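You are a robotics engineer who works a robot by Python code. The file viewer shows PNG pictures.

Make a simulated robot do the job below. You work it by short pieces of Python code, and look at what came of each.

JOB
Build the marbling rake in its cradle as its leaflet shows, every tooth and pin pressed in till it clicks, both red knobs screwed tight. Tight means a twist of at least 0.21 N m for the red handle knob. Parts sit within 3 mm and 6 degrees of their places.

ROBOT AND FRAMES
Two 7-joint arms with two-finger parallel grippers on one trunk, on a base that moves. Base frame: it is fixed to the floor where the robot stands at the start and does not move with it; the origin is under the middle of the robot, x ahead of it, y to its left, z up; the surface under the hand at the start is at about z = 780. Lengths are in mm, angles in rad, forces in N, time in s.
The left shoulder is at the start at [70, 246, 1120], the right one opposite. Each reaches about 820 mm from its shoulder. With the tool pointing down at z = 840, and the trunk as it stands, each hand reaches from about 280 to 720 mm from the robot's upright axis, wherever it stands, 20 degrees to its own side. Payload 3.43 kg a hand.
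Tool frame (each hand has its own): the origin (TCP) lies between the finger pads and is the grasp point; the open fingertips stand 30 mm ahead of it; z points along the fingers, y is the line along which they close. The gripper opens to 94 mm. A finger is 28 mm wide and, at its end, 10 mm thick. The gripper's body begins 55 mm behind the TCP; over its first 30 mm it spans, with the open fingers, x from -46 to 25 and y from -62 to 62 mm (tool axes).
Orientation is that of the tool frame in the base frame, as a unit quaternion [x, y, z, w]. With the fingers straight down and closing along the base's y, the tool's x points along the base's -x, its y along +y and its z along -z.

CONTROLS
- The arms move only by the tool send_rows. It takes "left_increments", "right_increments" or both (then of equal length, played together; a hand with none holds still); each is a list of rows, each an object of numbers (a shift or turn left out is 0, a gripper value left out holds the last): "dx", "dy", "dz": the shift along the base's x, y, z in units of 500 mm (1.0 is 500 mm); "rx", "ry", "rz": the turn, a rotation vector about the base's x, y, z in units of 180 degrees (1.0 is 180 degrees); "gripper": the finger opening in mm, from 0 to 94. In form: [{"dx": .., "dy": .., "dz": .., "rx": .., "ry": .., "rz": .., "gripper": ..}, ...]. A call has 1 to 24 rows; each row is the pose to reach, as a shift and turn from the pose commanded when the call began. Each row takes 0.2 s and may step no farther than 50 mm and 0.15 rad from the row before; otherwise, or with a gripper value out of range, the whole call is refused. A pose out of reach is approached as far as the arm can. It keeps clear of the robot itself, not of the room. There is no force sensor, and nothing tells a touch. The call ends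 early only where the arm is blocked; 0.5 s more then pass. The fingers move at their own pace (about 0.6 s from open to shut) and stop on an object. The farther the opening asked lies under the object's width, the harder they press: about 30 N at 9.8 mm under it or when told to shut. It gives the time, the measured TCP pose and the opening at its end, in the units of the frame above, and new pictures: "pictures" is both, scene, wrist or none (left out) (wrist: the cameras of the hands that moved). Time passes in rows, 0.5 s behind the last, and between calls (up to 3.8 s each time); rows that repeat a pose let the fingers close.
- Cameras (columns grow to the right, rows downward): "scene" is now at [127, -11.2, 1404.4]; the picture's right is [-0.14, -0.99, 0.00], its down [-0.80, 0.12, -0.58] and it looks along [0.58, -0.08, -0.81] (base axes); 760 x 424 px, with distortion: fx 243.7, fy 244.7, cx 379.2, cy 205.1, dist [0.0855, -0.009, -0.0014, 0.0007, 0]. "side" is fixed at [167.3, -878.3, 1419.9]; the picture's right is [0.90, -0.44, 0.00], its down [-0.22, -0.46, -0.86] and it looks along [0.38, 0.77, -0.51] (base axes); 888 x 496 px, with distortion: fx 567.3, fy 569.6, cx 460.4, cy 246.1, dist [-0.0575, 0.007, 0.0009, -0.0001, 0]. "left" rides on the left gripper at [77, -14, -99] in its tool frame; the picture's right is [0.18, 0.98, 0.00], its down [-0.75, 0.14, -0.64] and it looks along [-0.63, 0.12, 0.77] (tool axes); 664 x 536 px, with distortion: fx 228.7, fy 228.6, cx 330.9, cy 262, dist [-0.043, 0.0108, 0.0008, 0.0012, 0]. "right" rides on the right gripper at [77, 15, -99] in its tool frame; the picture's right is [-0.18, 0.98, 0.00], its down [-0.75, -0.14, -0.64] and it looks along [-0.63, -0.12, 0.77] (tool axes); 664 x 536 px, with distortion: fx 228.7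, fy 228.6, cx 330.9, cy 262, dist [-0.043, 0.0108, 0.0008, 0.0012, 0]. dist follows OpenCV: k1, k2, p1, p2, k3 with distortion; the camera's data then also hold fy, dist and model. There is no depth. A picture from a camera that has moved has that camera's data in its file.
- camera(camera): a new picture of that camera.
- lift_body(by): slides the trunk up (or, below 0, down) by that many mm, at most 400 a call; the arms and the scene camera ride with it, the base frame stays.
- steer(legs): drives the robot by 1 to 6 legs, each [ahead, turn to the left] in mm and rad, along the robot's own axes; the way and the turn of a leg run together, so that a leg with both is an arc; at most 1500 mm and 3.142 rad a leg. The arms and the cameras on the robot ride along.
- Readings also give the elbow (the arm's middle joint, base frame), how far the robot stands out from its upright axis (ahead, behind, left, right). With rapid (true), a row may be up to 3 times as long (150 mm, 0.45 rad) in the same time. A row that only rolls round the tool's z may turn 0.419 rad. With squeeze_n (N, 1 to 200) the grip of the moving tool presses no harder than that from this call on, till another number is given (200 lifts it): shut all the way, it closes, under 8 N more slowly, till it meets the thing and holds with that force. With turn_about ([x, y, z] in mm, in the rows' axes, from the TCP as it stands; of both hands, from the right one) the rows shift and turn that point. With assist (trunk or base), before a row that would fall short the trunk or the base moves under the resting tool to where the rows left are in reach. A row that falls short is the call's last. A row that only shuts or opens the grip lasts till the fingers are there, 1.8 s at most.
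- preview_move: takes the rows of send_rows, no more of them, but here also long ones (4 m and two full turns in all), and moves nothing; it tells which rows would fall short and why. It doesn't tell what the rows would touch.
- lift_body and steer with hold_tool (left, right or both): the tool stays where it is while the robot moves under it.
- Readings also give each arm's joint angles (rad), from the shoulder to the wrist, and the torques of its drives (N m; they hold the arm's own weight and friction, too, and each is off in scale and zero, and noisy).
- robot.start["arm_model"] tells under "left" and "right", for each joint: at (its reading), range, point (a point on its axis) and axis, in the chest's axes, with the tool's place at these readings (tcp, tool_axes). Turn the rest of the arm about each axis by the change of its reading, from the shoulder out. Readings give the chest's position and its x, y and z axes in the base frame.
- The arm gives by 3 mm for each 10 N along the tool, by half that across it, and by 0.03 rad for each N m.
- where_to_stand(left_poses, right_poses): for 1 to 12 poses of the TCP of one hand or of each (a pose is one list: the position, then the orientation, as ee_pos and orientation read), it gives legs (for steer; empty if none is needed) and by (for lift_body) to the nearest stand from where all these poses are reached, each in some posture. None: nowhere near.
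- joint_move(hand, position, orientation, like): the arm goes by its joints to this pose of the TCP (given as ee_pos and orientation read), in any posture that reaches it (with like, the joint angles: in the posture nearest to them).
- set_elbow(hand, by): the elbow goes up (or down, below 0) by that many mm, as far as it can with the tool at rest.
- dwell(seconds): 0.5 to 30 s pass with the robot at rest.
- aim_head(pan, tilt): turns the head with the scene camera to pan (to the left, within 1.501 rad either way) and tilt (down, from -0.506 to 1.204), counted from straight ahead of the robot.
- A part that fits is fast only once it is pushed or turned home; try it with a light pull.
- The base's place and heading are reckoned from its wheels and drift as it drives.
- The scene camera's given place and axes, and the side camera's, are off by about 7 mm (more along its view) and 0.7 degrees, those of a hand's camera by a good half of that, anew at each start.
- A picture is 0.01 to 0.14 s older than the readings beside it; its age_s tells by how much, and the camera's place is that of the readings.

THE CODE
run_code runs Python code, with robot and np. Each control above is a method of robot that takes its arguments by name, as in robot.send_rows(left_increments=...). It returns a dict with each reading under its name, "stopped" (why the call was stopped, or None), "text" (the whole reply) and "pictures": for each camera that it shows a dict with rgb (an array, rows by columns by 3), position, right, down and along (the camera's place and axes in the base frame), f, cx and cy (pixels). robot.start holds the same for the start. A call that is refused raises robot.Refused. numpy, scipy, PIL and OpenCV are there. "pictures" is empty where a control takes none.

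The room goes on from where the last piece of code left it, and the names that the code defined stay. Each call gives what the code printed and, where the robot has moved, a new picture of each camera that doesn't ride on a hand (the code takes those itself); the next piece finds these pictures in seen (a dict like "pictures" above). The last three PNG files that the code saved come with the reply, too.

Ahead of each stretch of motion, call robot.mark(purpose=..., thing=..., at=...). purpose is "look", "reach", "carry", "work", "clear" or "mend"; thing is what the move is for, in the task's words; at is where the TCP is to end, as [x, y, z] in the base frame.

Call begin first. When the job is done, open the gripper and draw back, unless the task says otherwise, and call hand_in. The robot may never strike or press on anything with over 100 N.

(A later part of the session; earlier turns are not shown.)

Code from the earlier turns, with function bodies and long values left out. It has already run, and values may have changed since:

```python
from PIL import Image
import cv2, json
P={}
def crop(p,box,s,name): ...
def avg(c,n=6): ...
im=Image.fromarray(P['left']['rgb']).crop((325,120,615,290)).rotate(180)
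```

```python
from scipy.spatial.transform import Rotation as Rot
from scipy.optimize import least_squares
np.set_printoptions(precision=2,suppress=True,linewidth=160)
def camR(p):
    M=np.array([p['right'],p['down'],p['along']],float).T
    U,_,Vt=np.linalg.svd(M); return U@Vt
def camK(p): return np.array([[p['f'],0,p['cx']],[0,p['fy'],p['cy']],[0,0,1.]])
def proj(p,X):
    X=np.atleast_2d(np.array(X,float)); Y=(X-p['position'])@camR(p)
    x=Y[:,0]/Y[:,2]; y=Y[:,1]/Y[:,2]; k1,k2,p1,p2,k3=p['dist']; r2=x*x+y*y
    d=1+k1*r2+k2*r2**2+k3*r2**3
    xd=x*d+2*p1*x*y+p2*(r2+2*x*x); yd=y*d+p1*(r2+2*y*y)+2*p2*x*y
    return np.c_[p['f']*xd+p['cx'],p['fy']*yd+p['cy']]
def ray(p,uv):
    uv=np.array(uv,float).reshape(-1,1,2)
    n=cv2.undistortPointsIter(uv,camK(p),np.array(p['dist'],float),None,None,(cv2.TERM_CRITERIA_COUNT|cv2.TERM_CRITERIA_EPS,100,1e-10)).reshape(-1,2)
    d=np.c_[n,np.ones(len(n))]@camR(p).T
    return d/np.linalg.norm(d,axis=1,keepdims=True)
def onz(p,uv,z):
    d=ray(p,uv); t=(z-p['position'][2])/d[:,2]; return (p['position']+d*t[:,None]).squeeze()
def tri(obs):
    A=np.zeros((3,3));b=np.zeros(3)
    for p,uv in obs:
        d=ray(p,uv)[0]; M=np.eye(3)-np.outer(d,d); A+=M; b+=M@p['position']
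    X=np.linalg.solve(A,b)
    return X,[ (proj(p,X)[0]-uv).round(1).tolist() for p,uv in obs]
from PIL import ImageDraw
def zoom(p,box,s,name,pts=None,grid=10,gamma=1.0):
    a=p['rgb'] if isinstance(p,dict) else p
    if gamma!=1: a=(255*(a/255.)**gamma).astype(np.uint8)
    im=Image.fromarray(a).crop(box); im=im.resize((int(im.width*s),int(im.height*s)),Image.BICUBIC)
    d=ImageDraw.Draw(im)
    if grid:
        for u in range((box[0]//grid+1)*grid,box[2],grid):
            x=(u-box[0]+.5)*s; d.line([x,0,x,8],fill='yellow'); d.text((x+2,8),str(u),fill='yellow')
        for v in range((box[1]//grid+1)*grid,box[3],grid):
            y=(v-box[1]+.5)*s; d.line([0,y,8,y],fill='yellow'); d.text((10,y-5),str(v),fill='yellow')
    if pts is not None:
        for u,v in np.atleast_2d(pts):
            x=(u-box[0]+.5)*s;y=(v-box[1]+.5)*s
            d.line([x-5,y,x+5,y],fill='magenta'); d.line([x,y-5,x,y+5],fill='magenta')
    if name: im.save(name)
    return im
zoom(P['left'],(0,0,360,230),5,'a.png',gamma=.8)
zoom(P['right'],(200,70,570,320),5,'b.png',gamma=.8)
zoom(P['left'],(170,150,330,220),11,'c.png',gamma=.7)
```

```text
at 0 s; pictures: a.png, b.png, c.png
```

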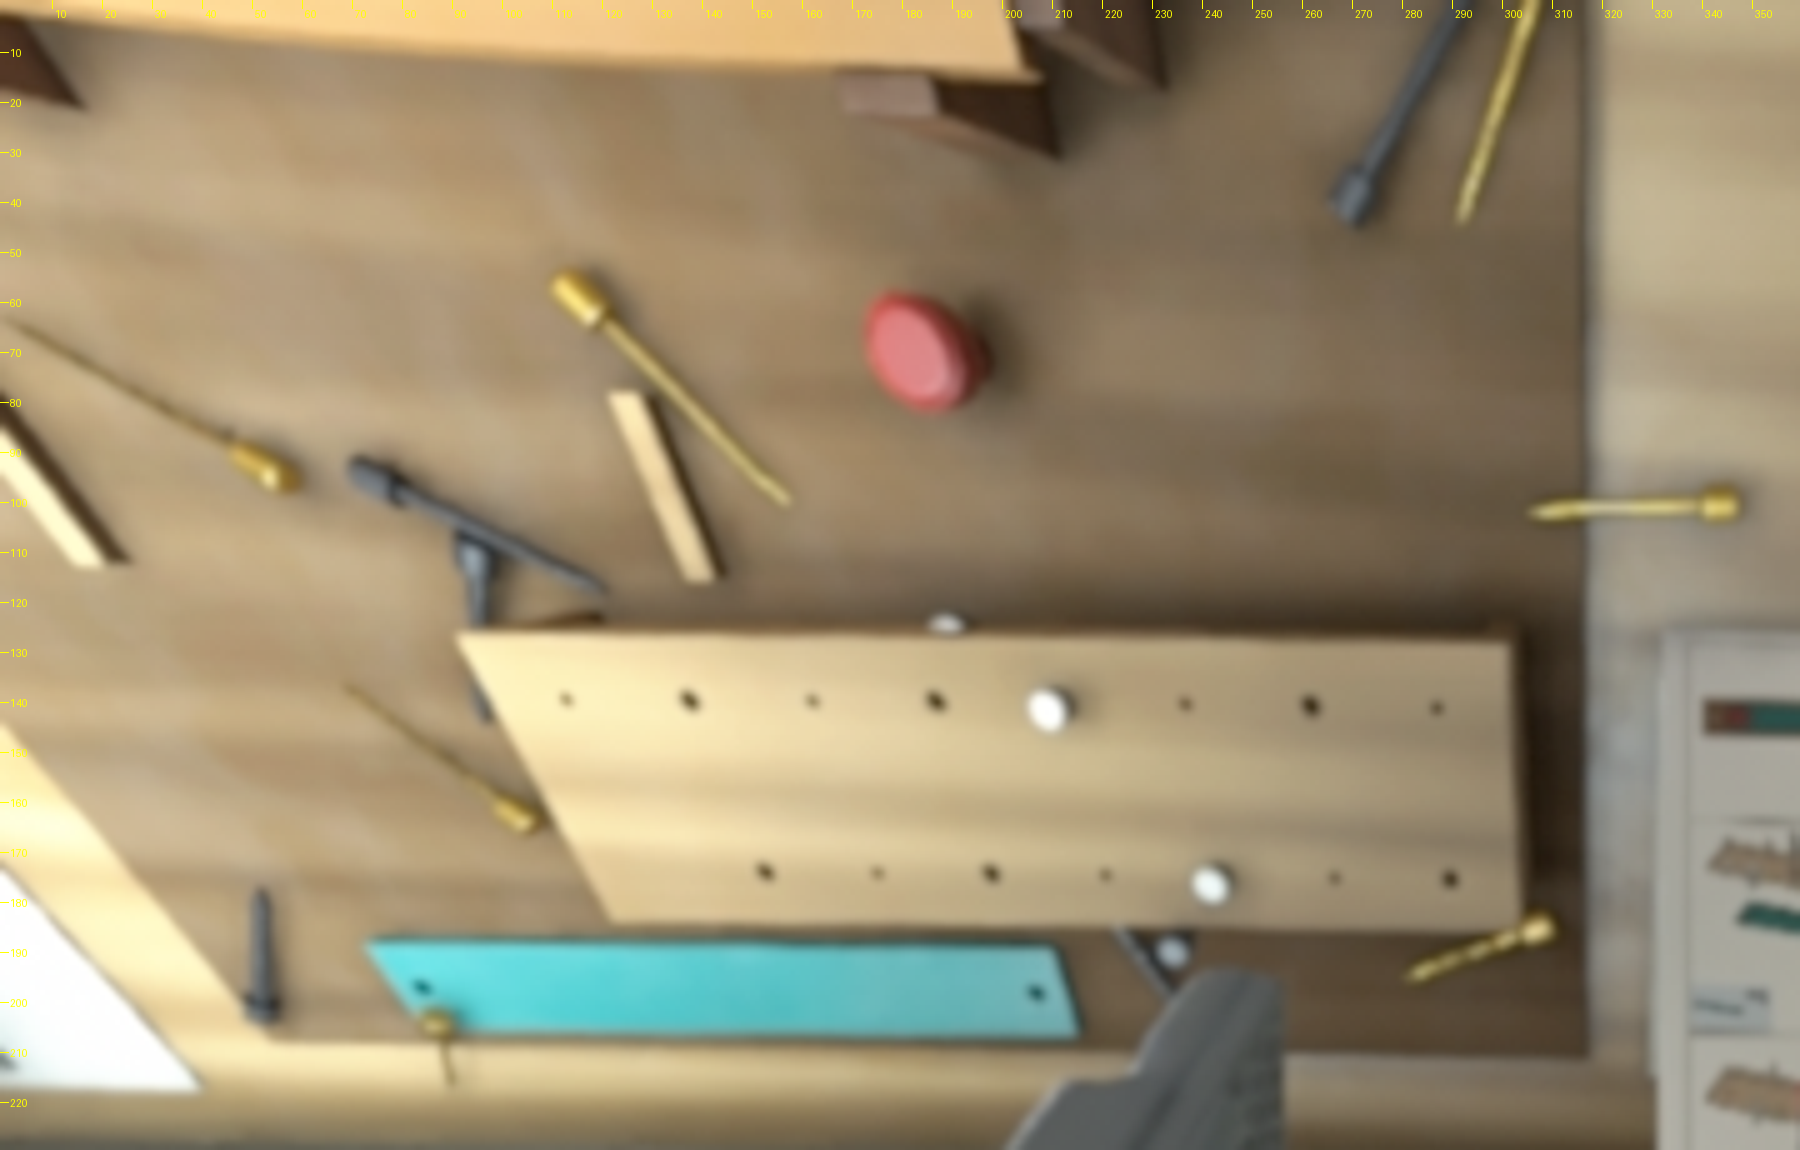

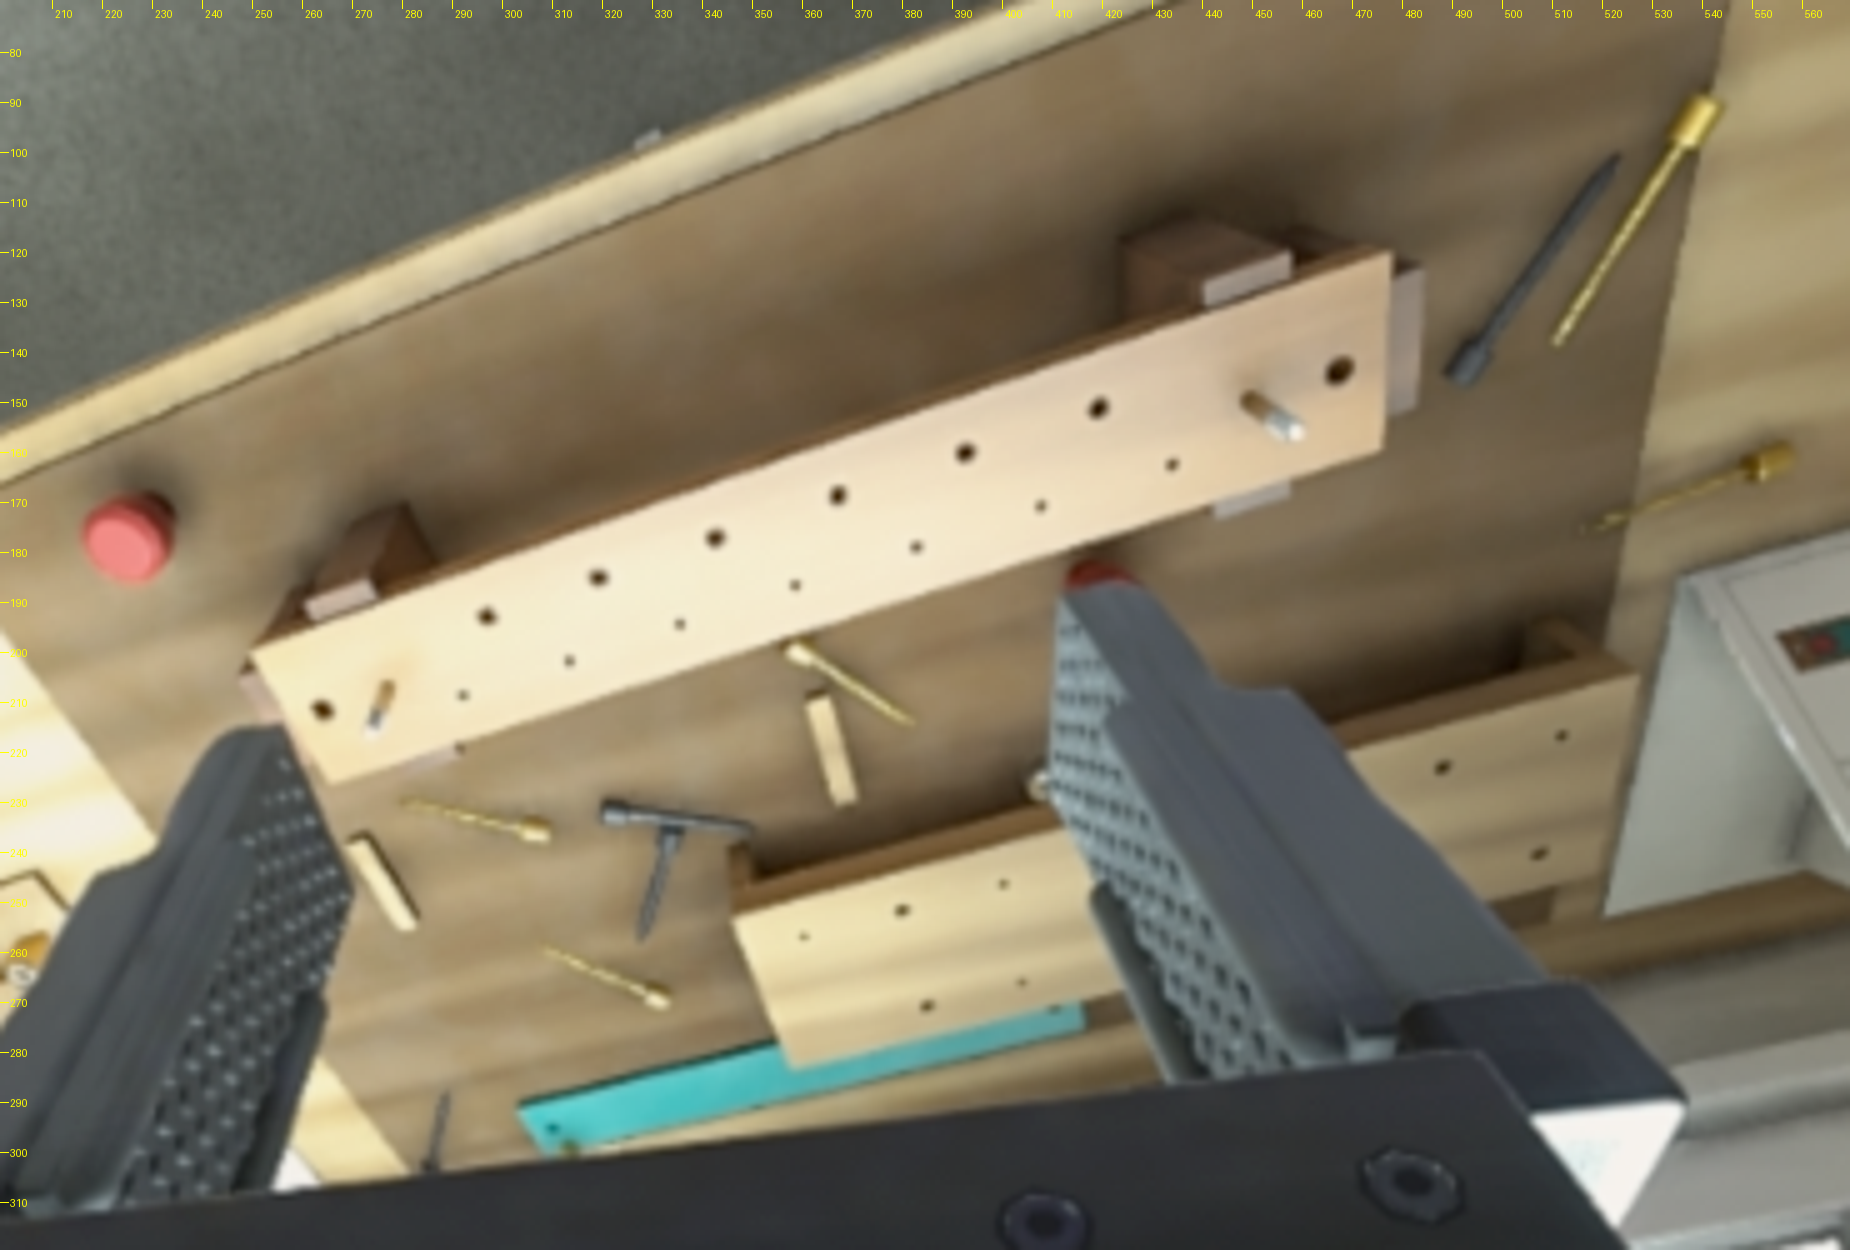

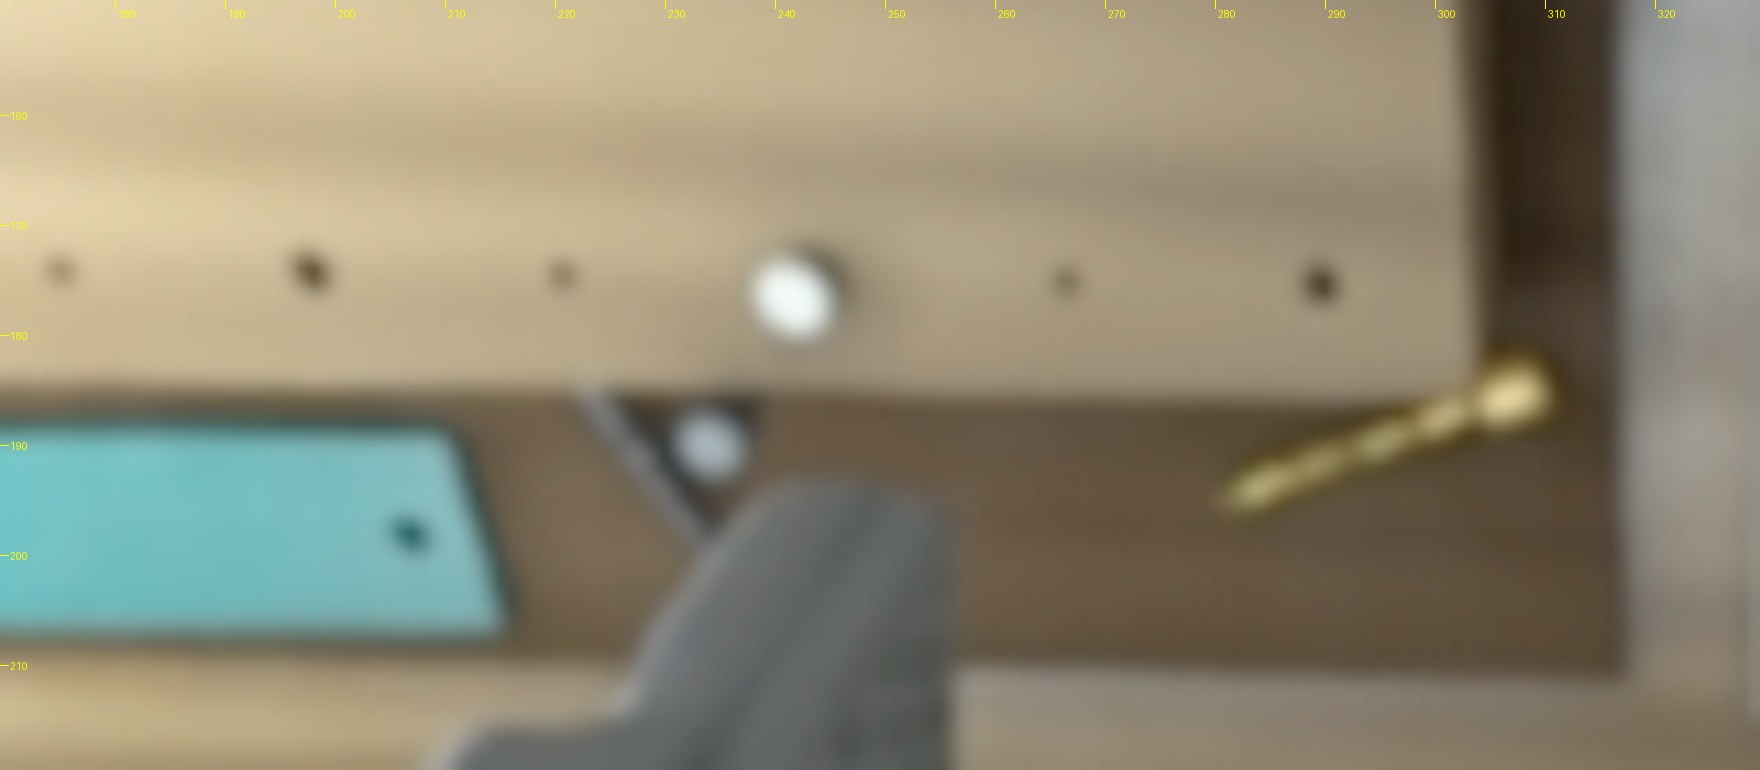

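```python
def blob(p,uv,r=3.5,dark=True,it=4):
    g=(p['rgb'] if isinstance(p,dict) else p).astype(float).mean(2)
    u,v=uv
    for _ in range(it):
        R=int(np.ceil(r))+3
        u0,v0=int(round(u)),int(round(v))
        yy,xx=np.mgrid[max(v0-R,0):min(v0+R+1,g.shape[0]),max(u0-R,0):min(u0+R+1,g.shape[1])]
        w=g[yy,xx]; d=np.hypot(xx-u,yy-v)
        ring=(d>r)&(d<r+2)
        bg=np.median(w[ring])
        s=(bg-w) if dark else (w-bg)
        m=s[d<=r].max()
        s=np.clip(s-0.2*m,0,None)*np.clip(r+.5-d,0,1)
        u=(s*xx).sum()/s.sum(); v=(s*yy).sum()/s.sum()
    return np.array([u,v])
def z2p(xy,box,s): return [box[0]+xy[0]/s-.5, box[1]+xy[1]/s-.5]
O={}
def add(cam,box,s,d,r=3):
    for k,xy in d.items():
        O.setdefault(k,{})[cam]=blob(P[cam],z2p(xy,box,s),r)
add('scene',(270,130),6,dict(S1=(639,608),S2=(730,584),S3=(820,559),S4=(908,536),S5=(995,512),S6=(1080,488),S7=(1163,466),
  L1=(704,645),L2=(797,618),L3=(887,593),L4=(976,568),L5=(1063,544),L6=(1150,520),E1=(531,665),E2=(1280,457),
  F1=(235,428),F2=(327,407),F3=(418,385),F5=(592,343),F6=(676,323),F7=(758,302),F8=(839,282),
  B1=(217,336),B2=(306,318),B4=(477,278),B5=(560,259),B6=(641,239),B7=(720,220),T1=(573,222)),2.5)
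add('side',(290,190),4,dict(S1=(394,300),S2=(438,340),S3=(484,383),S4=(535,428),S5=(588,475),S6=(644,527),
  L1=(367,337),L2=(413,380),L3=(460,424),L4=(511,471),L5=(565,522),L6=(622,576),E1=(319,261),E2=(756,664),
  F2=(577,158),F3=(624,191),F5=(726,266),F6=(780,306),F7=(839,349),F8=(900,393),
  B1=(624,97),B2=(671,127),B4=(768,193),B5=(822,230),B6=(878,268),B7=(937,308),T2=(1389,577)),3)
add('right',(200,70),5,dict(S1=(1172,464),S2=(1041,506),S3=(916,547),S4=(796,585),S5=(680,624),S6=(570,661),S7=(463,695),
  L1=(1099,408),L2=(965,453),L3=(838,495),L4=(715,538),L5=(598,577),L6=(487,616),E1=(1339,371),E2=(322,710),
  F1=(1562,736),F2=(1442,768),F6=(1004,884),F7=(902,910),F8=(804,936),B1=(1540,854),B6=(1022,982),B7=(927,1006),T2=(553,1129)),3.5)
add('left',(0,0),5,dict(F1=(1437,708),F2=(1311,706),F3=(1186,704),F5=(936,702),F6=(812,701),F7=(690,700),F8=(566,699),
  B1=(1451,879),B2=(1334,878),B4=(1106,875),B5=(991,874),B6=(878,873),B7=(765,872),T1=(1036,993),T2=(422,987)),3.5)
X0={}
for k,o in O.items():
    X,e=tri([(P[c],uv) for c,uv in o.items()]); X0[k]=X; print(k,X,list(o),e)
```

```text
S1 [429.78 -45.84 870.28] ['scene', 'side', 'right'] [[-0.5, -0.1], [0.4, -0.6], [-1.1, -0.9]]
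S2 [435.82 -85.49 870.36] ['scene', 'side', 'right'] [[-0.4, -0.1], [0.4, -0.5], [-0.9, -0.8]]
S3 [ 441.89 -125.3   870.67] ['scene', 'side', 'right'] [[-0.6, 0.0], [0.4, -0.7], [-1.3, -0.7]]
S4 [ 448.11 -164.99  870.81] ['scene', 'side', 'right'] [[-0.6, -0.0], [0.1, -0.5], [-1.2, -0.3]]
S5 [ 454.34 -204.57  870.99] ['scene', 'side', 'right'] [[-0.8, -0.0], [0.1, -0.5], [-1.4, -0.3]]
S6 [ 460.75 -244.15  870.89] ['scene', 'side', 'right'] [[-0.9, 0.2], [0.1, -0.5], [-1.5, -0.1]]
S7 [ 458.   -277.2   887.77] ['scene', 'right'] [[-0.4, -0.3], [-0.6, -0.5]]
L1 [408.92 -69.59 870.74] ['scene', 'side', 'right'] [[-0.6, -0.2], [0.3, -0.5], [-1.3, -1.0]]
L2 [ 415.31 -109.48  870.83] ['scene', 'side', 'right'] [[-0.7, -0.0], [0.3, -0.7], [-1.5, -0.6]]
L3 [ 421.33 -149.1   871.14] ['scene', 'side', 'right'] [[-0.8, -0.0], [0.1, -0.6], [-1.6, -0.4]]
L4 [ 427.61 -188.73  871.17] ['scene', 'side', 'right'] [[-0.8, 0.0], [0.2, -0.6], [-1.5, -0.4]]
L5 [ 433.99 -228.15  870.85] ['scene', 'side', 'right'] [[-0.9, 0.1], [0.1, -0.5], [-1.5, -0.1]]
L6 [ 440.21 -267.83  871.27] ['scene', 'side', 'right'] [[-1.0, 0.2], [0.1, -0.5], [-1.7, 0.1]]
E1 [410.34   0.96 869.9 ] ['scene', 'side', 'right'] [[-0.5, -0.2], [0.5, -0.6], [-1.1, -1.2]]
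E2 [ 462.86 -334.12  871.76] ['scene', 'side', 'right'] [[-1.0, 0.5], [0.1, -0.5], [-1.5, 0.4]]
F1 [575.88 128.06 840.56] ['scene', 'right', 'left'] [[0.3, -1.3], [-1.5, 0.7], [2.2, -2.6]]
F2 [580.38  84.33 842.17] ['scene', 'side', 'right', 'left'] [[0.2, -1.0], [1.8, -0.6], [-0.6, 0.0], [2.0, -3.9]]
F3 [587.32  40.3  842.24] ['scene', 'side', 'left'] [[0.2, -1.1], [2.0, -0.4], [1.6, -3.9]]
F5 [601.3  -47.14 842.57] ['scene', 'side', 'left'] [[0.2, -0.8], [2.2, -0.7], [1.3, -3.8]]
F6 [607.72 -89.69 843.01] ['scene', 'side', 'right', 'left'] [[-0.1, -0.9], [1.8, -0.9], [-0.7, 0.5], [1.6, -4.1]]
F7 [ 614.72 -133.21  843.19] ['scene', 'side', 'right', 'left'] [[-0.1, -0.7], [1.8, -0.9], [-0.7, 0.9], [1.6, -4.2]]
F8 [ 621.56 -176.62  843.71] ['scene', 'side', 'right', 'left'] [[-0.2, -0.5], [1.9, -1.1], [-0.7, 1.1], [1.5, -4.2]]
B1 [632.37 137.14 842.04] ['scene', 'side', 'right', 'left'] [[0.3, -1.0], [2.0, -0.7], [-0.3, 0.0], [1.9, -3.7]]
B2 [639.76  93.56 841.89] ['scene', 'side', 'left'] [[0.3, -1.2], [2.0, -0.6], [1.8, -3.8]]
B4 [653.56   6.72 843.28] ['scene', 'side', 'left'] [[0.1, -1.1], [2.1, -0.8], [1.4, -3.8]]
B5 [660.51 -37.12 842.97] ['scene', 'side', 'left'] [[0.2, -1.0], [2.2, -1.0], [1.5, -3.7]]
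B6 [667.14 -80.43 843.31] ['scene', 'side', 'right', 'left'] [[-0.0, -0.7], [2.0, -1.1], [-0.4, 0.8], [1.6, -4.0]]
B7 [ 673.81 -123.81  843.28] ['scene', 'side', 'right', 'left'] [[-0.1, -0.7], [1.9, -1.0], [-0.4, 1.0], [1.6, -4.1]]
T1 [741.94 -53.48 787.78] ['scene', 'left'] [[0.7, -1.4], [1.8, -1.6]]
T2 [ 779.82 -328.44  798.98] ['side', 'right', 'left'] [[2.3, -3.6], [-1.4, -0.1], [2.6, -2.3]]
at 0 s; pictures: none, as the robot has not moved
```

```python
CAL={c:np.zeros(6) for c in ['scene','side','left','right']}   # mount corrections in camera axes: shift mm, rotvec rad
def cal(p,c,d=None):
    d=CAL[c] if d is None else d
    R=camR(p); q=dict(p); q['position']=p['position']+R@d[:3]; R2=R@Rot.from_rotvec(d[3:]).as_matrix()
    q['right'],q['down'],q['along']=R2.T; return q
O['S7'].pop('side',None)
def BA0(O):
    keys=list(O); cams=list(CAL)
    x0=np.r_[np.zeros(24),np.concatenate([X0[k] for k in keys])]
    def res(x):
        r=[]; Q={c:cal(P[c],c,x[6*i:6*i+6]) for i,c in enumerate(cams)}
        X=x[24:].reshape(-1,3)
        for j,k in enumerate(keys):
            for c,uv in O[k].items(): r+=list((proj(Q[c],X[j])[0]-uv)/0.2)
        for i,c in enumerate(cams):
            s=(4,.007) if c in('scene','side') else (2.2,.004)
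            r+=list(x[6*i:6*i+3]/s[0])+list(x[6*i+3:6*i+6]/s[1])
        for pre in ['SLE','FB']:
            z=np.array([X[j,2] for j,k in enumerate(keys) if k[0] in pre]); r+=list((z-z.mean())/.3)
        return np.array(r)
    s=least_squares(res,x0,x_scale='jac'); 
    for i,c in enumerate(cams): CAL[c]=s.x[6*i:6*i+6]
    print('rms',np.sqrt(np.mean(s.fun**2)))
    return {k:s.x[24:].reshape(-1,3)[j] for j,k in enumerate(keys)}
X1=BA0(O)
for c in CAL: print(c,CAL[c][:3],np.degrees(CAL[c][3:]))
for k in X1: print(k,X1[k])
Q={c:cal(P[c],c) for c in P}
zoom(P['scene'],(270,130,420,290),9,'a.png',gamma=.8)
zoom(P['side'],(480,240,710,400),8,'b.png',gamma=.7)
zoom(P['side'],(320,200,520,330),9,'c.png',gamma=.7)
```

```text
rms 0.8613285204763139
scene [-3.65  1.54  5.58] [0.43 0.03 0.44]
side [-3.52 -0.16 -3.43] [ 0.12  0.46 -0.18]
left [ 0.89 -2.53 -0.59] [0.11 0.53 0.23]
right [-0.56  3.88  0.32] [ 0.13  0.06 -0.08]
S1 [434.46 -43.83 869.22]
S2 [440.45 -83.81 869.26]
S3 [ 446.54 -123.62  869.28]
S4 [ 452.73 -163.51  869.35]
S5 [ 459.   -203.23  869.43]
S6 [ 465.23 -242.99  869.37]
S7 [ 470.97 -282.76  869.37]
L1 [413.58 -67.45 869.3 ]
L2 [ 419.84 -107.53  869.28]
L3 [ 425.9  -147.31  869.38]
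L4 [ 432.12 -187.2   869.42]
L5 [ 438.34 -226.88  869.34]
L6 [ 444.54 -266.65  869.48]
E1 [414.92   3.13 869.18]
E2 [ 467.16 -333.26  869.73]
F1 [576.19 129.95 842.05]
F2 [583.19  86.32 841.95]
F3 [589.97  42.87 841.97]
F5 [603.9  -44.38 841.76]
F6 [610.91 -87.73 841.77]
F7 [ 617.95 -131.27  841.68]
F8 [ 624.89 -174.75  841.76]
B1 [635.48 139.1  841.85]
B2 [642.76  95.84 841.85]
B4 [656.84   9.24 842.07]
B5 [663.63 -34.69 841.83]
B6 [670.71 -78.56 841.8 ]
B7 [ 677.44 -122.01  841.7 ]
T1 [738.85 -48.72 791.2 ]
T2 [ 783.76 -328.83  794.4 ]
at 0 s; pictures: a.png, b.png, c.png
```

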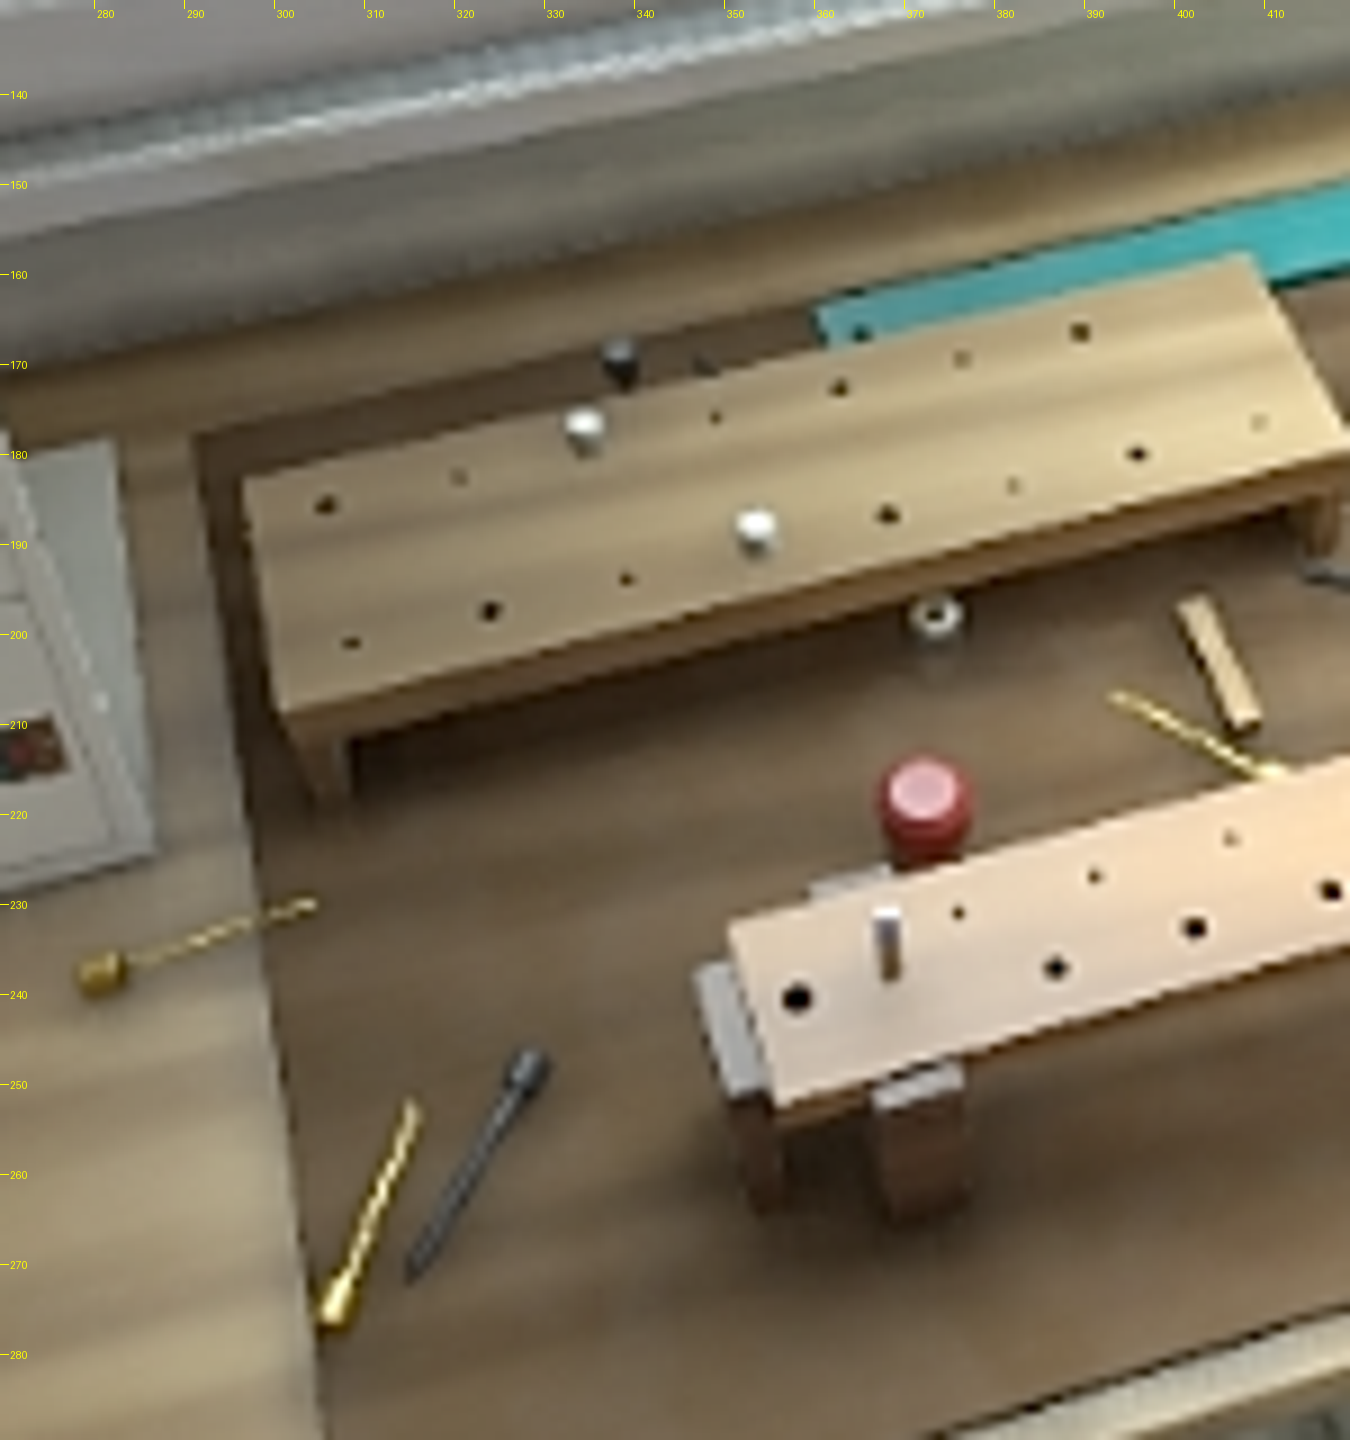

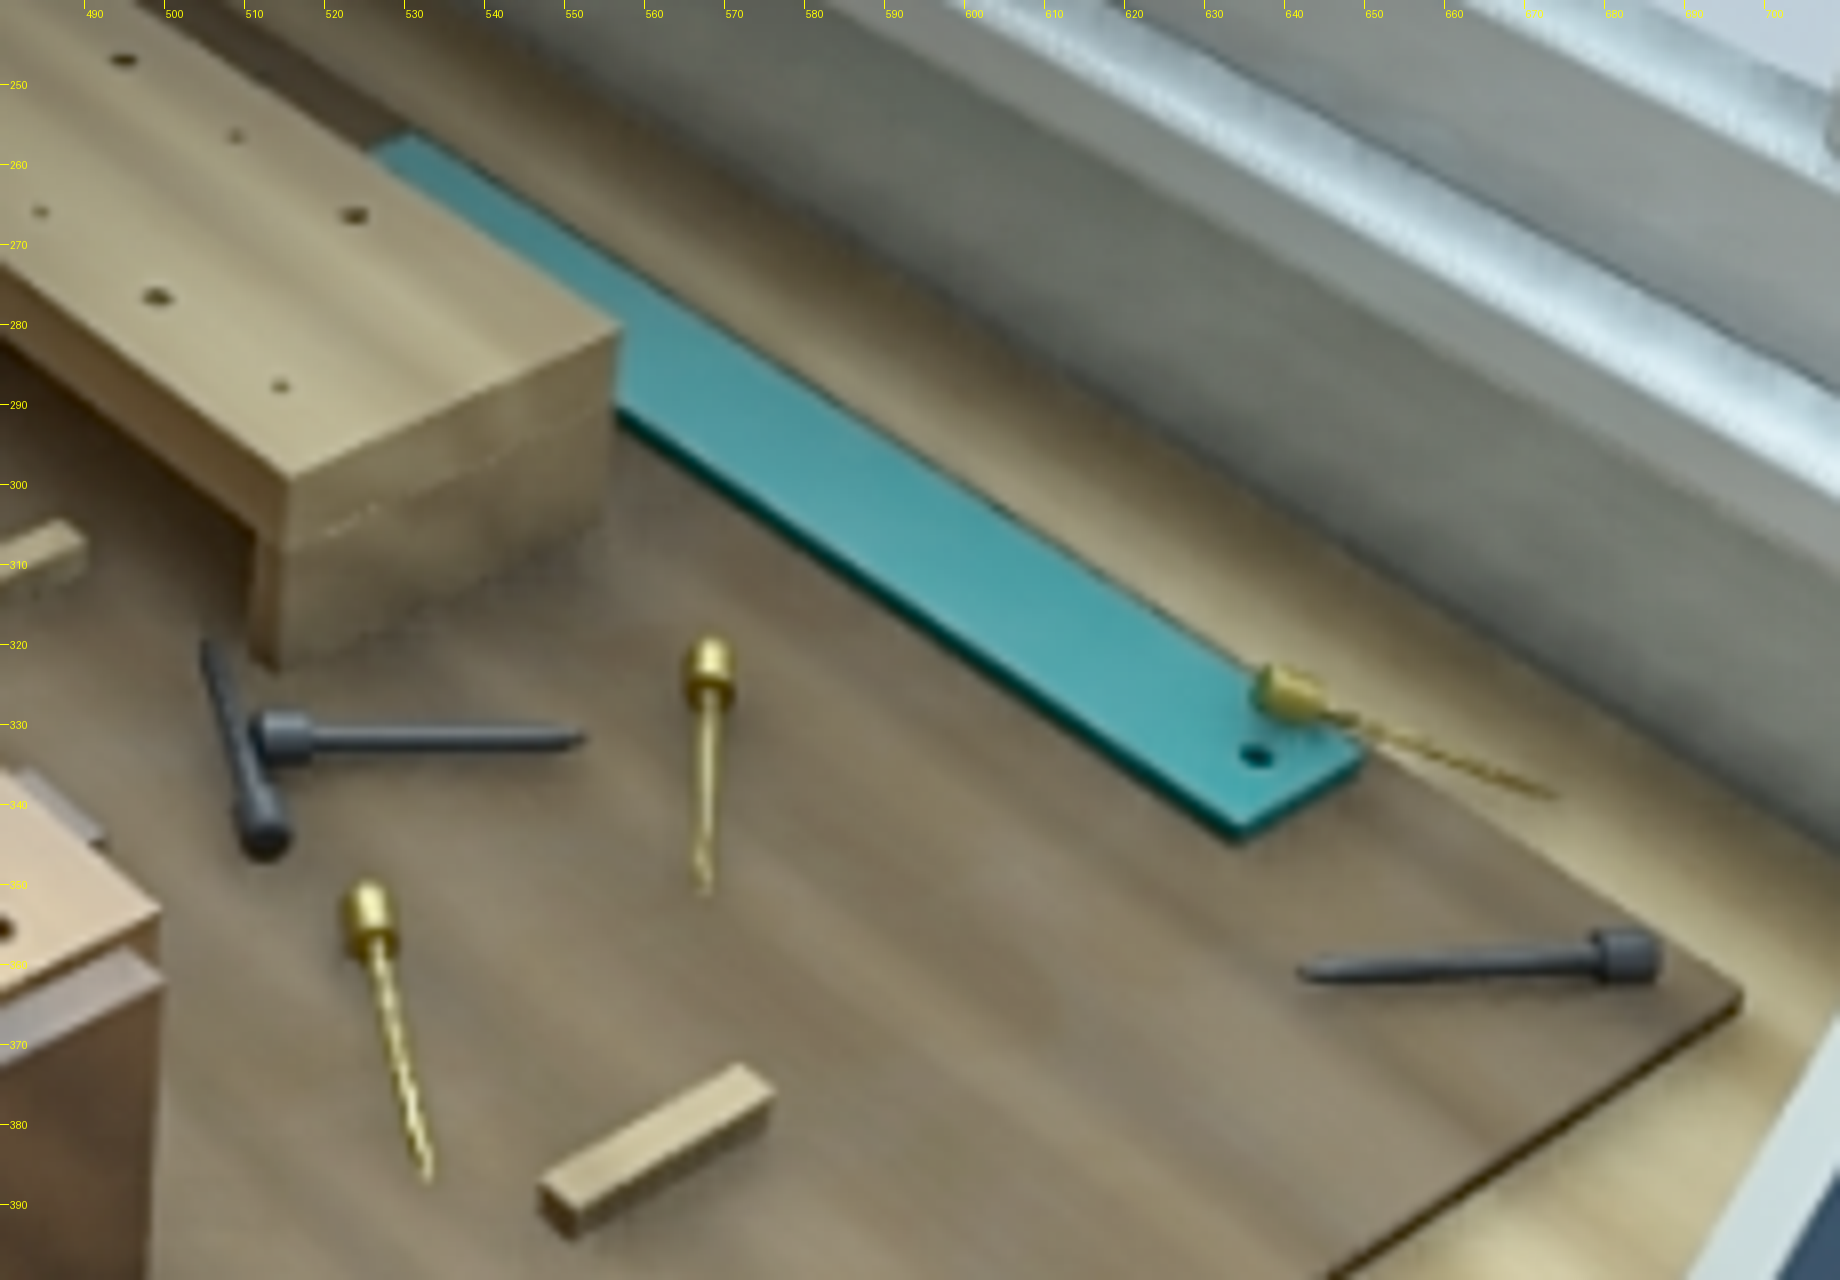

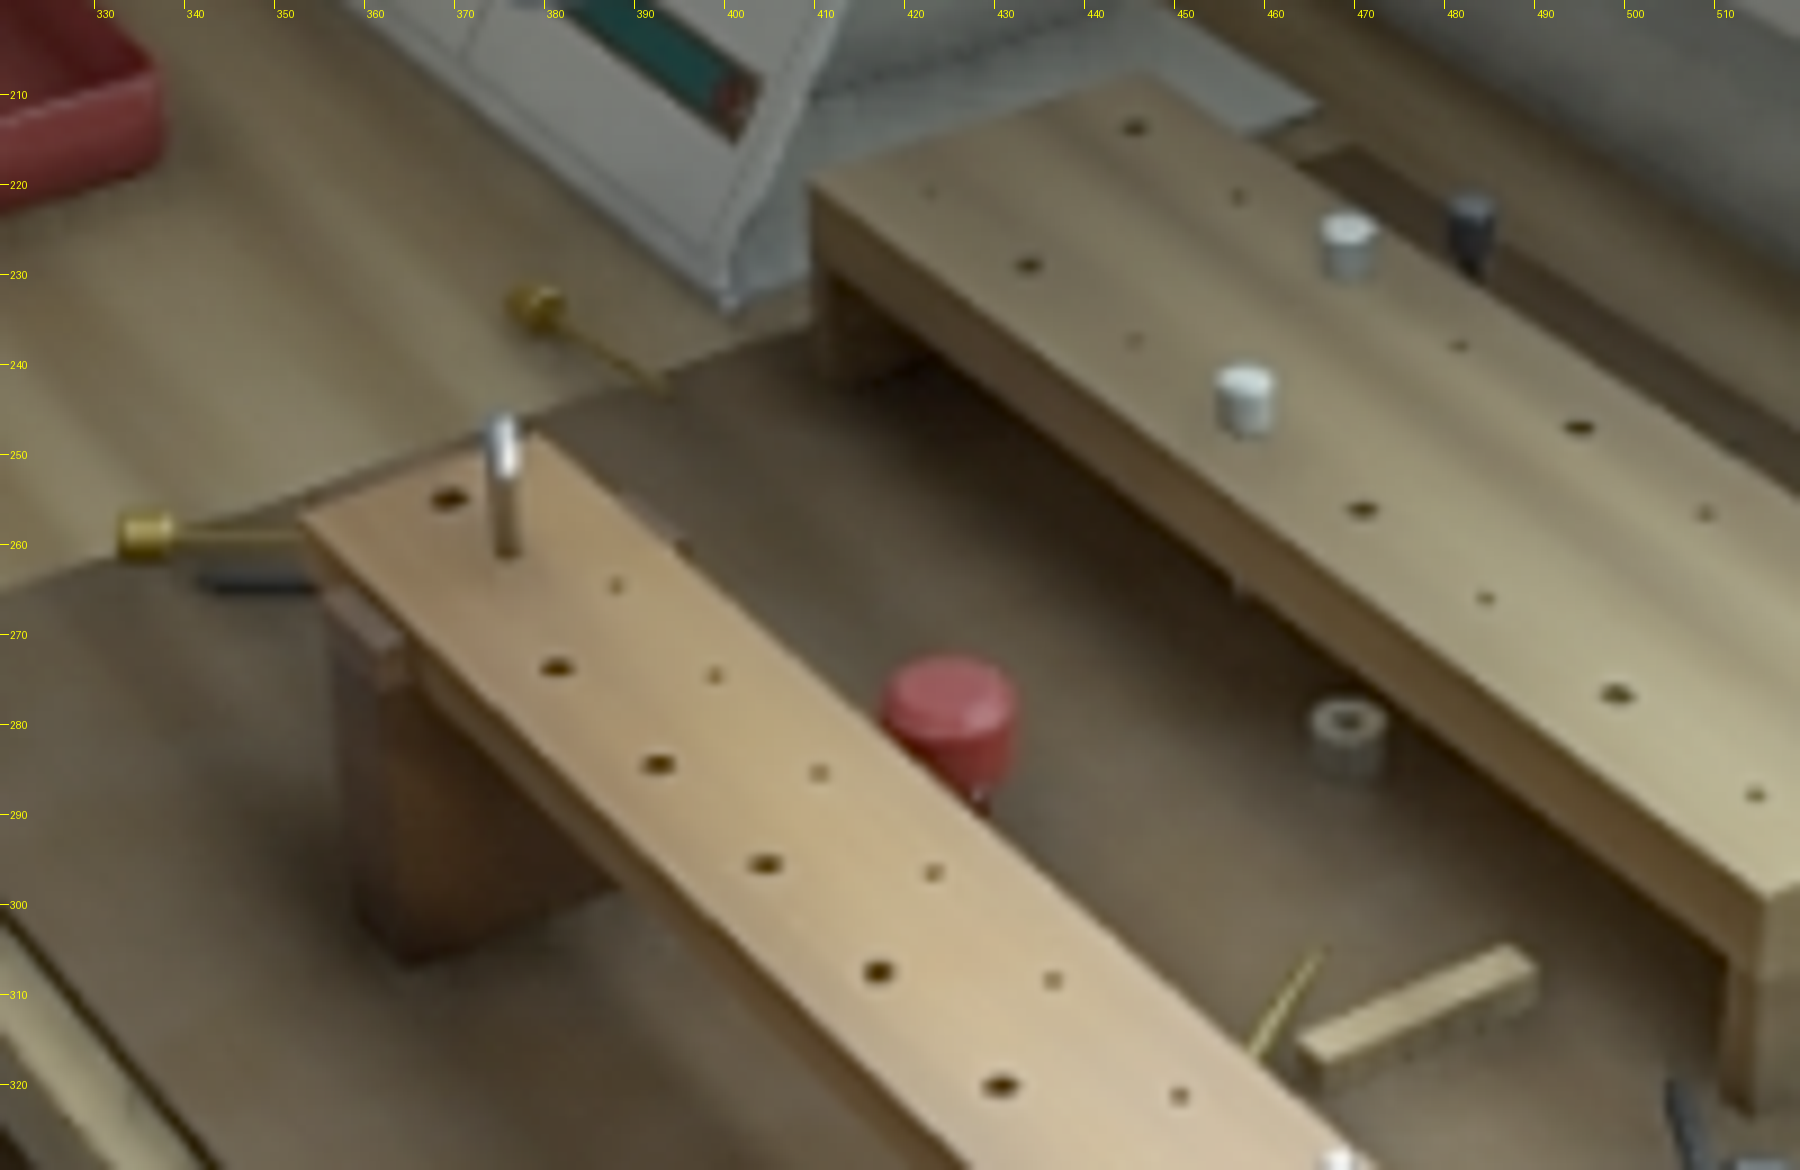

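```python
M={}
def addm(cam,box,s,d):
    for k,xy in d.items(): M.setdefault(k,{})[cam]=np.array(z2p(xy,box,s))
addm('side',(480,240),8,dict(K2h=(262,825),K2t=(207,640),K3h=(283,738),K3t=(585,739),G5h=(370,920),G5t=(430,1185),G6h=(710,672),G6t=(705,895),G7h=(1290,693),G7t=(1558,797),K4h=(1628,955),K4t=(1298,972),
   matFR=(1742,990),rackNR=(290,478),rackFR=(620,325),tealNR=(1238,828),tealFR=(1364,750),tealFL=(412,130)))
addm('side',(320,200),9,dict(G1h=(146,535),K1t=(195,582),G2h=(537,308),G2t=(672,385),K5top=(1472,205),W1=(1246,380),W2=(1348,228),SP1=(1348,721),KA=(950,690),G4t=(1325,950),matFL=(1352,145),rackNL=(808,183),rackFL=(1145,72),stud1=(505,418),stud1b=(507,552),barNL=(298,515),barFL=(538,432),leafNR=(728,312),leafFR=(1320,100)))
addm('left',(0,0),5,dict(K1h=(1352,198),G1t=(1463,222),G2h=(1720,506),G2t=(1528,514),G3h=(1536,930),G3t=(1405,977),G4h=(578,298),G4t=(790,503),G5h=(265,468),G5t=(10,322),G6h=(518,815),G6t=(345,686),G7h=(436,1022),G7t=(452,1085),
   K2h=(375,480),K2t=(607,590),K3h=(476,552),K3t=(486,724),K4h=(262,1005),K4t=(262,888),K5top=(1172,952),W1=(1048,710),W2=(1211,885),KA=(912,357),matFL=(1588,1056),matFR=(272,1040),rackNR=(456,633),rackFR=(610,920),rackNL=(1512,642),tealNR=(366,940),tealNL=(1055,947),tealFL=(1080,1038),K6a=(1117,930),K6b=(1172,995)))
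addm('right',(200,70),5,dict(G1h=(1697,120),G1t=(1557,345),K1h=(1467,362),K1t=(1618,153),G2h=(1771,462),G2t=(1585,530),G4h=(797,653),G4t=(914,724),G5h=(533,830),G5t=(402,801),G6h=(655,998),G6t=(543,950),K2h=(615,813),K2t=(752,830),K3h=(671,838),K3t=(642,940),K4t=(446,1092),K4h=(432,1168),KB=(125,542),stud1=(1297,432),stud1b=(1250,402),stud2=(371,733),stud2b=(387,688),barNL=(1393,252),barFL=(1383,449),barNR=(250,653),barFR=(330,785),rackNR=(732,917),rackFR=(795,1070),rackNL=(1638,676),unk=(460,748)))
addm('scene',(270,130),9,dict(G1h=(337,1305),G1t=(413,1100),K1h=(527,1070),K1t=(410,1280),G2h=(102,973),G2t=(318,904),G4t=(1110,693),K5top=(620,350),W1=(756,523),W2=(584,422),SP1=(936,614),KA=(922,793),matFL=(192,437),rackNL=(280,712),rackFL=(243,480),rackFR=(1245,252),stud1=(886,912),stud1b=(891,975),barNL=(775,1103),barFL=(728,922),tealFL=(812,305),leafNR=(155,855),leafFR=(112,438),K6h=(702,368)))
addm('scene',(270,130),6,dict(KB=(1448,603),stud2=(1247,430),stud2b=(1228,470),barNR=(1343,502),barFR=(1270,403),K2h=(993,396),K2t=(868,384),K3h=(943,370),K3t=(957,288),G5h=(1063,382),G6h=(940,238),unk=(1162,428),matNR=(1632,647),matNL=(235,1083),st1a=(796,402),st1b=(830,480),st2a=(1178,303),st2b=(1223,375)))
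addm('side',(290,190),4,dict(KB=(707,940),stud2=(715,555),stud2b=(716,625),barNR=(716,716),barFR=(840,654),matNL=(33,335),st1a=(793,466),st1b=(703,508),st2a=(1138,740),st2b=(1040,797)))
X2={}
for k,o in sorted(M.items()):
    if len(o)>1:
        X,e=tri([(Q[c],uv) for c,uv in o.items()]); X2[k]=X; print(k,X.round(1),list(o),e)
    else:
        c,uv=list(o.items())[0]; X2[k]=onz(Q[c],uv,790); print(k,X2[k].round(1),'single',c)
```

```text
G1h [380.7 141.8 792.5] ['side', 'right', 'scene'] [[-0.2, -0.4], [-1.2, 0.8], [-0.2, 0.4]]
G1t [443.3 121.  789. ] ['left', 'right', 'scene'] [[0.4, -0.0], [0.1, -0.2], [0.3, -0.2]]
G2h [503.2 218.1 784.8] ['side', 'left', 'right', 'scene'] [[-0.2, -0.5], [0.1, 0.1], [-1.1, 0.4], [-0.1, 0.3]]
G2t [515.9 151.1 791.6] ['side', 'left', 'right', 'scene'] [[0.2, 0.5], [0.4, -1.1], [0.2, 0.2], [0.0, -0.5]]
G3h [670.  172.6 790. ] single left
G3t [702.2 117.1 790. ] single left
G4h [ 512.6 -162.   793.3] ['left', 'right'] [[-0.0, 0.0], [0.0, -0.0]]
G4t [ 560.5 -114.   784.6] ['side', 'left', 'right', 'scene'] [[0.1, -0.1], [0.1, -0.2], [0.2, 0.4], [0.2, 0.3]]
G5h [ 580.3 -289.9  792.6] ['side', 'left', 'right', 'scene'] [[-0.0, 0.8], [-1.1, -0.8], [0.9, 0.8], [0.1, 0.2]]
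G5t [ 556.7 -350.5  784.3] ['side', 'left', 'right'] [[-0.1, -0.3], [1.2, 0.1], [-0.5, 0.3]]
G6h [ 692.1 -253.5  792.9] ['side', 'left', 'right', 'scene'] [[0.1, 0.6], [-0.5, -0.4], [0.6, 0.5], [0.1, 0.1]]
G6t [ 654.2 -306.1  785.4] ['side', 'left', 'right'] [[0.1, -0.0], [-0.0, -0.2], [0.0, 0.1]]
G7h [ 795.4 -323.6  801.9] ['side', 'left'] [[-0.1, 0.1], [-0.0, 0.1]]
G7t [ 847.8 -357.5  778.3] ['side', 'left'] [[-0.2, 0.2], [-0.1, 0.2]]
K1h [443.8  86.7 794.3] ['left', 'right', 'scene'] [[0.2, -0.4], [-0.1, 0.7], [0.1, 0.2]]
K1t [386.5 122.5 788.6] ['side', 'right', 'scene'] [[-0.2, -0.3], [-0.9, 0.6], [-0.2, 0.3]]
K2h [ 577.1 -252.1  792.4] ['side', 'left', 'right', 'scene'] [[0.1, -0.1], [0.5, -0.3], [0.1, 0.4], [0.3, 0.1]]
K2t [ 600.  -189.9  788. ] ['side', 'left', 'right', 'scene'] [[0.1, 0.9], [-1.0, -0.5], [0.8, 0.1], [-0.1, -0.2]]
K3h [ 595.7 -229.3  792.4] ['side', 'left', 'right', 'scene'] [[-0.1, -0.1], [-0.5, 0.5], [0.2, 0.6], [-0.0, 0.8]]
K3t [ 657.9 -254.8  787.5] ['side', 'left', 'right', 'scene'] [[-0.1, 0.4], [-0.1, -0.6], [0.2, 0.8], [0.0, 0.2]]
K4h [ 807.8 -413.2  789.9] ['side', 'left', 'right'] [[-1.1, 1.5], [0.0, -0.1], [0.2, 1.1]]
K4t [ 746.9 -384.3  787.5] ['side', 'left', 'right'] [[-0.1, 1.1], [-0.7, -0.7], [0.7, 0.8]]
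K5top [675.   38.1 860.2] ['side', 'left', 'scene'] [[0.0, 0.0], [-0.1, -0.0], [-0.0, 0.0]]
K6a [702.4  -9.6 790. ] single left
K6b [729.6  12.4 790. ] single left
K6h [731.8  13.6 790. ] single scene
KA [506.8 -42.5 822.1] ['side', 'left', 'scene'] [[-0.1, -0.0], [0.4, -0.1], [0.2, -0.2]]
KB [ 411.4 -401.5  822.2] ['right', 'scene', 'side'] [[-0.2, 1.1], [-0.3, 0.1], [-1.2, 0.5]]
SP1 [594.3 -58.  798. ] ['side', 'scene'] [[0.0, -0.0], [0.0, 0.0]]
W1 [597.1  -0.7 853.3] ['side', 'left', 'scene'] [[-0.0, -0.1], [-0.1, 0.2], [0.0, 0.1]]
W2 [649.5  52.1 853.4] ['side', 'left', 'scene'] [[-0.1, -0.1], [-0.0, 0.3], [0.1, 0.2]]
barFL [440.5  19.8 870. ] ['side', 'right', 'scene'] [[0.1, -0.4], [-0.6, 0.2], [-0.1, 0.3]]
barFR [ 496.9 -341.4  869.9] ['right', 'scene', 'side'] [[0.4, 0.2], [0.2, 0.0], [-0.1, 0.1]]
barNL [385.4  12.2 868.6] ['side', 'right', 'scene'] [[0.1, -0.5], [-0.8, 0.3], [-0.2, 0.4]]
barNR [ 441.6 -350.3  869.7] ['right', 'scene', 'side'] [[0.2, 0.1], [0.1, -0.1], [-0.2, 0.2]]
leafFR [734.6 233.2 784.1] ['side', 'scene'] [[-0.2, 0.2], [-0.0, -0.2]]
leafNR [551.4 208.1 775.7] ['side', 'scene'] [[0.0, -0.0], [0.0, 0.0]]
matFL [729.4 204.2 785.1] ['side', 'left', 'scene'] [[-0.2, 0.2], [-0.2, 0.2], [-0.1, -0.1]]
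matFR [ 831.3 -426.1  784.5] ['side', 'left'] [[-0.0, 0.0], [-0.0, 0.0]]
matNL [298.9 136.9 782. ] ['scene', 'side'] [[0.0, 0.2], [0.2, -0.1]]
matNR [ 394.3 -492.6  790. ] single scene
rackFL [651.2 166.6 841.8] ['side', 'scene'] [[0.1, -0.1], [0.0, 0.1]]
rackFR [ 707.  -188.2  842.5] ['side', 'left', 'right', 'scene'] [[-0.1, 0.1], [0.3, -0.3], [-0.0, 0.4], [0.1, 0.0]]
rackNL [553.2 152.1 840.6] ['side', 'left', 'right', 'scene'] [[-0.2, -0.4], [-0.8, 1.5], [-0.0, -0.8], [-0.1, 0.4]]
rackNR [ 609.  -204.9  840.9] ['side', 'left', 'right'] [[-0.1, 0.4], [-0.2, -0.4], [0.2, 0.4]]
st1a [ 586.6 -147.7  796.3] ['scene', 'side'] [[0.0, 0.0], [0.0, -0.0]]
st1b [ 536.7 -154.9  794.1] ['scene', 'side'] [[0.0, 0.1], [0.1, -0.1]]
st2a [ 621.8 -365.8  796.4] ['scene', 'side'] [[-0.0, -0.1], [-0.2, 0.2]]
st2b [ 571.6 -372.3  793.8] ['scene', 'side'] [[-0.0, -0.0], [-0.1, 0.1]]
stud1 [420.  -22.5 900.7] ['side', 'right', 'scene'] [[-0.3, -0.2], [-0.8, 0.2], [-0.3, -0.0]]
stud1b [418.8 -22.7 869.4] ['side', 'right', 'scene'] [[0.1, -0.1], [-0.3, -0.4], [-0.2, -0.1]]
stud2 [ 463.1 -306.7  902.2] ['right', 'scene', 'side'] [[0.5, -0.1], [0.3, -0.2], [-0.1, 0.2]]
stud2b [ 463.3 -308.1  870.8] ['right', 'scene', 'side'] [[0.0, 0.5], [0.0, 0.3], [-0.1, -0.0]]
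tealFL [755.8 -30.6 794.3] ['side', 'left', 'scene'] [[0.2, 0.2], [-0.2, -0.4], [-0.2, -0.2]]
tealFR [ 808.9 -335.6  790. ] single side
tealNL [715.2 -37.9 790. ] single left
tealNR [ 763.6 -345.6  792.4] ['side', 'left'] [[-0.1, 0.1], [-0.0, 0.1]]
unk [ 491.9 -290.1  868. ] ['right', 'scene'] [[0.2, 0.2], [0.1, 0.1]]
at 0 s; pictures: none, as the robot has not moved
```

```python
S=robot.start
def pose(r,h): return np.array(r[h+'_ee_pos'],float),Rot.from_quat(r[h+'_orientation']).as_matrix()
def box_edges(lo,hi):
    c=np.array([[x,y,z] for x in(lo[0],hi[0]) for y in (lo[1],hi[1]) for z in (lo[2],hi[2])],float)
    return [(c[i],c[j]) for i in range(8) for j in range(i) if bin(i^j).count('1')==1]
def drawseg(im,p,box,s,segs,col='lime'):
    d=ImageDraw.Draw(im)
    for a,b in segs:
        uv=proj(p,np.linspace(a,b,8)); xy=[((u-box[0]+.5)*s,(v-box[1]+.5)*s) for u,v in uv]; d.line(xy,fill=col)
def handsegs(t,R,w):
    segs=box_edges((-14,w/2,-40),(14,w/2+10,30))+box_edges((-14,-w/2-10,-40),(14,-w/2,30))+box_edges((-46,-62,-85),(25,62,-55))
    return [(t+R@a,t+R@b) for a,b in segs]
t,R=pose(S,'right')
b=(240,0,460,220); im=zoom(P['side'],b,6,None,gamma=.6); drawseg(im,Q['side'],b,6,handsegs(t,R,94)); im.save('a.png')
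b=(410,0,610,200); im=zoom(P['scene'],b,6,None,gamma=.6); drawseg(im,Q['scene'],b,6,handsegs(t,R,94)); im.save('b.png')
zoom(P['side'],(0,0,888,496),2,'c.png',grid=50,gamma=.55)
```

```text
at 0 s; pictures: a.png, b.png, c.png
```

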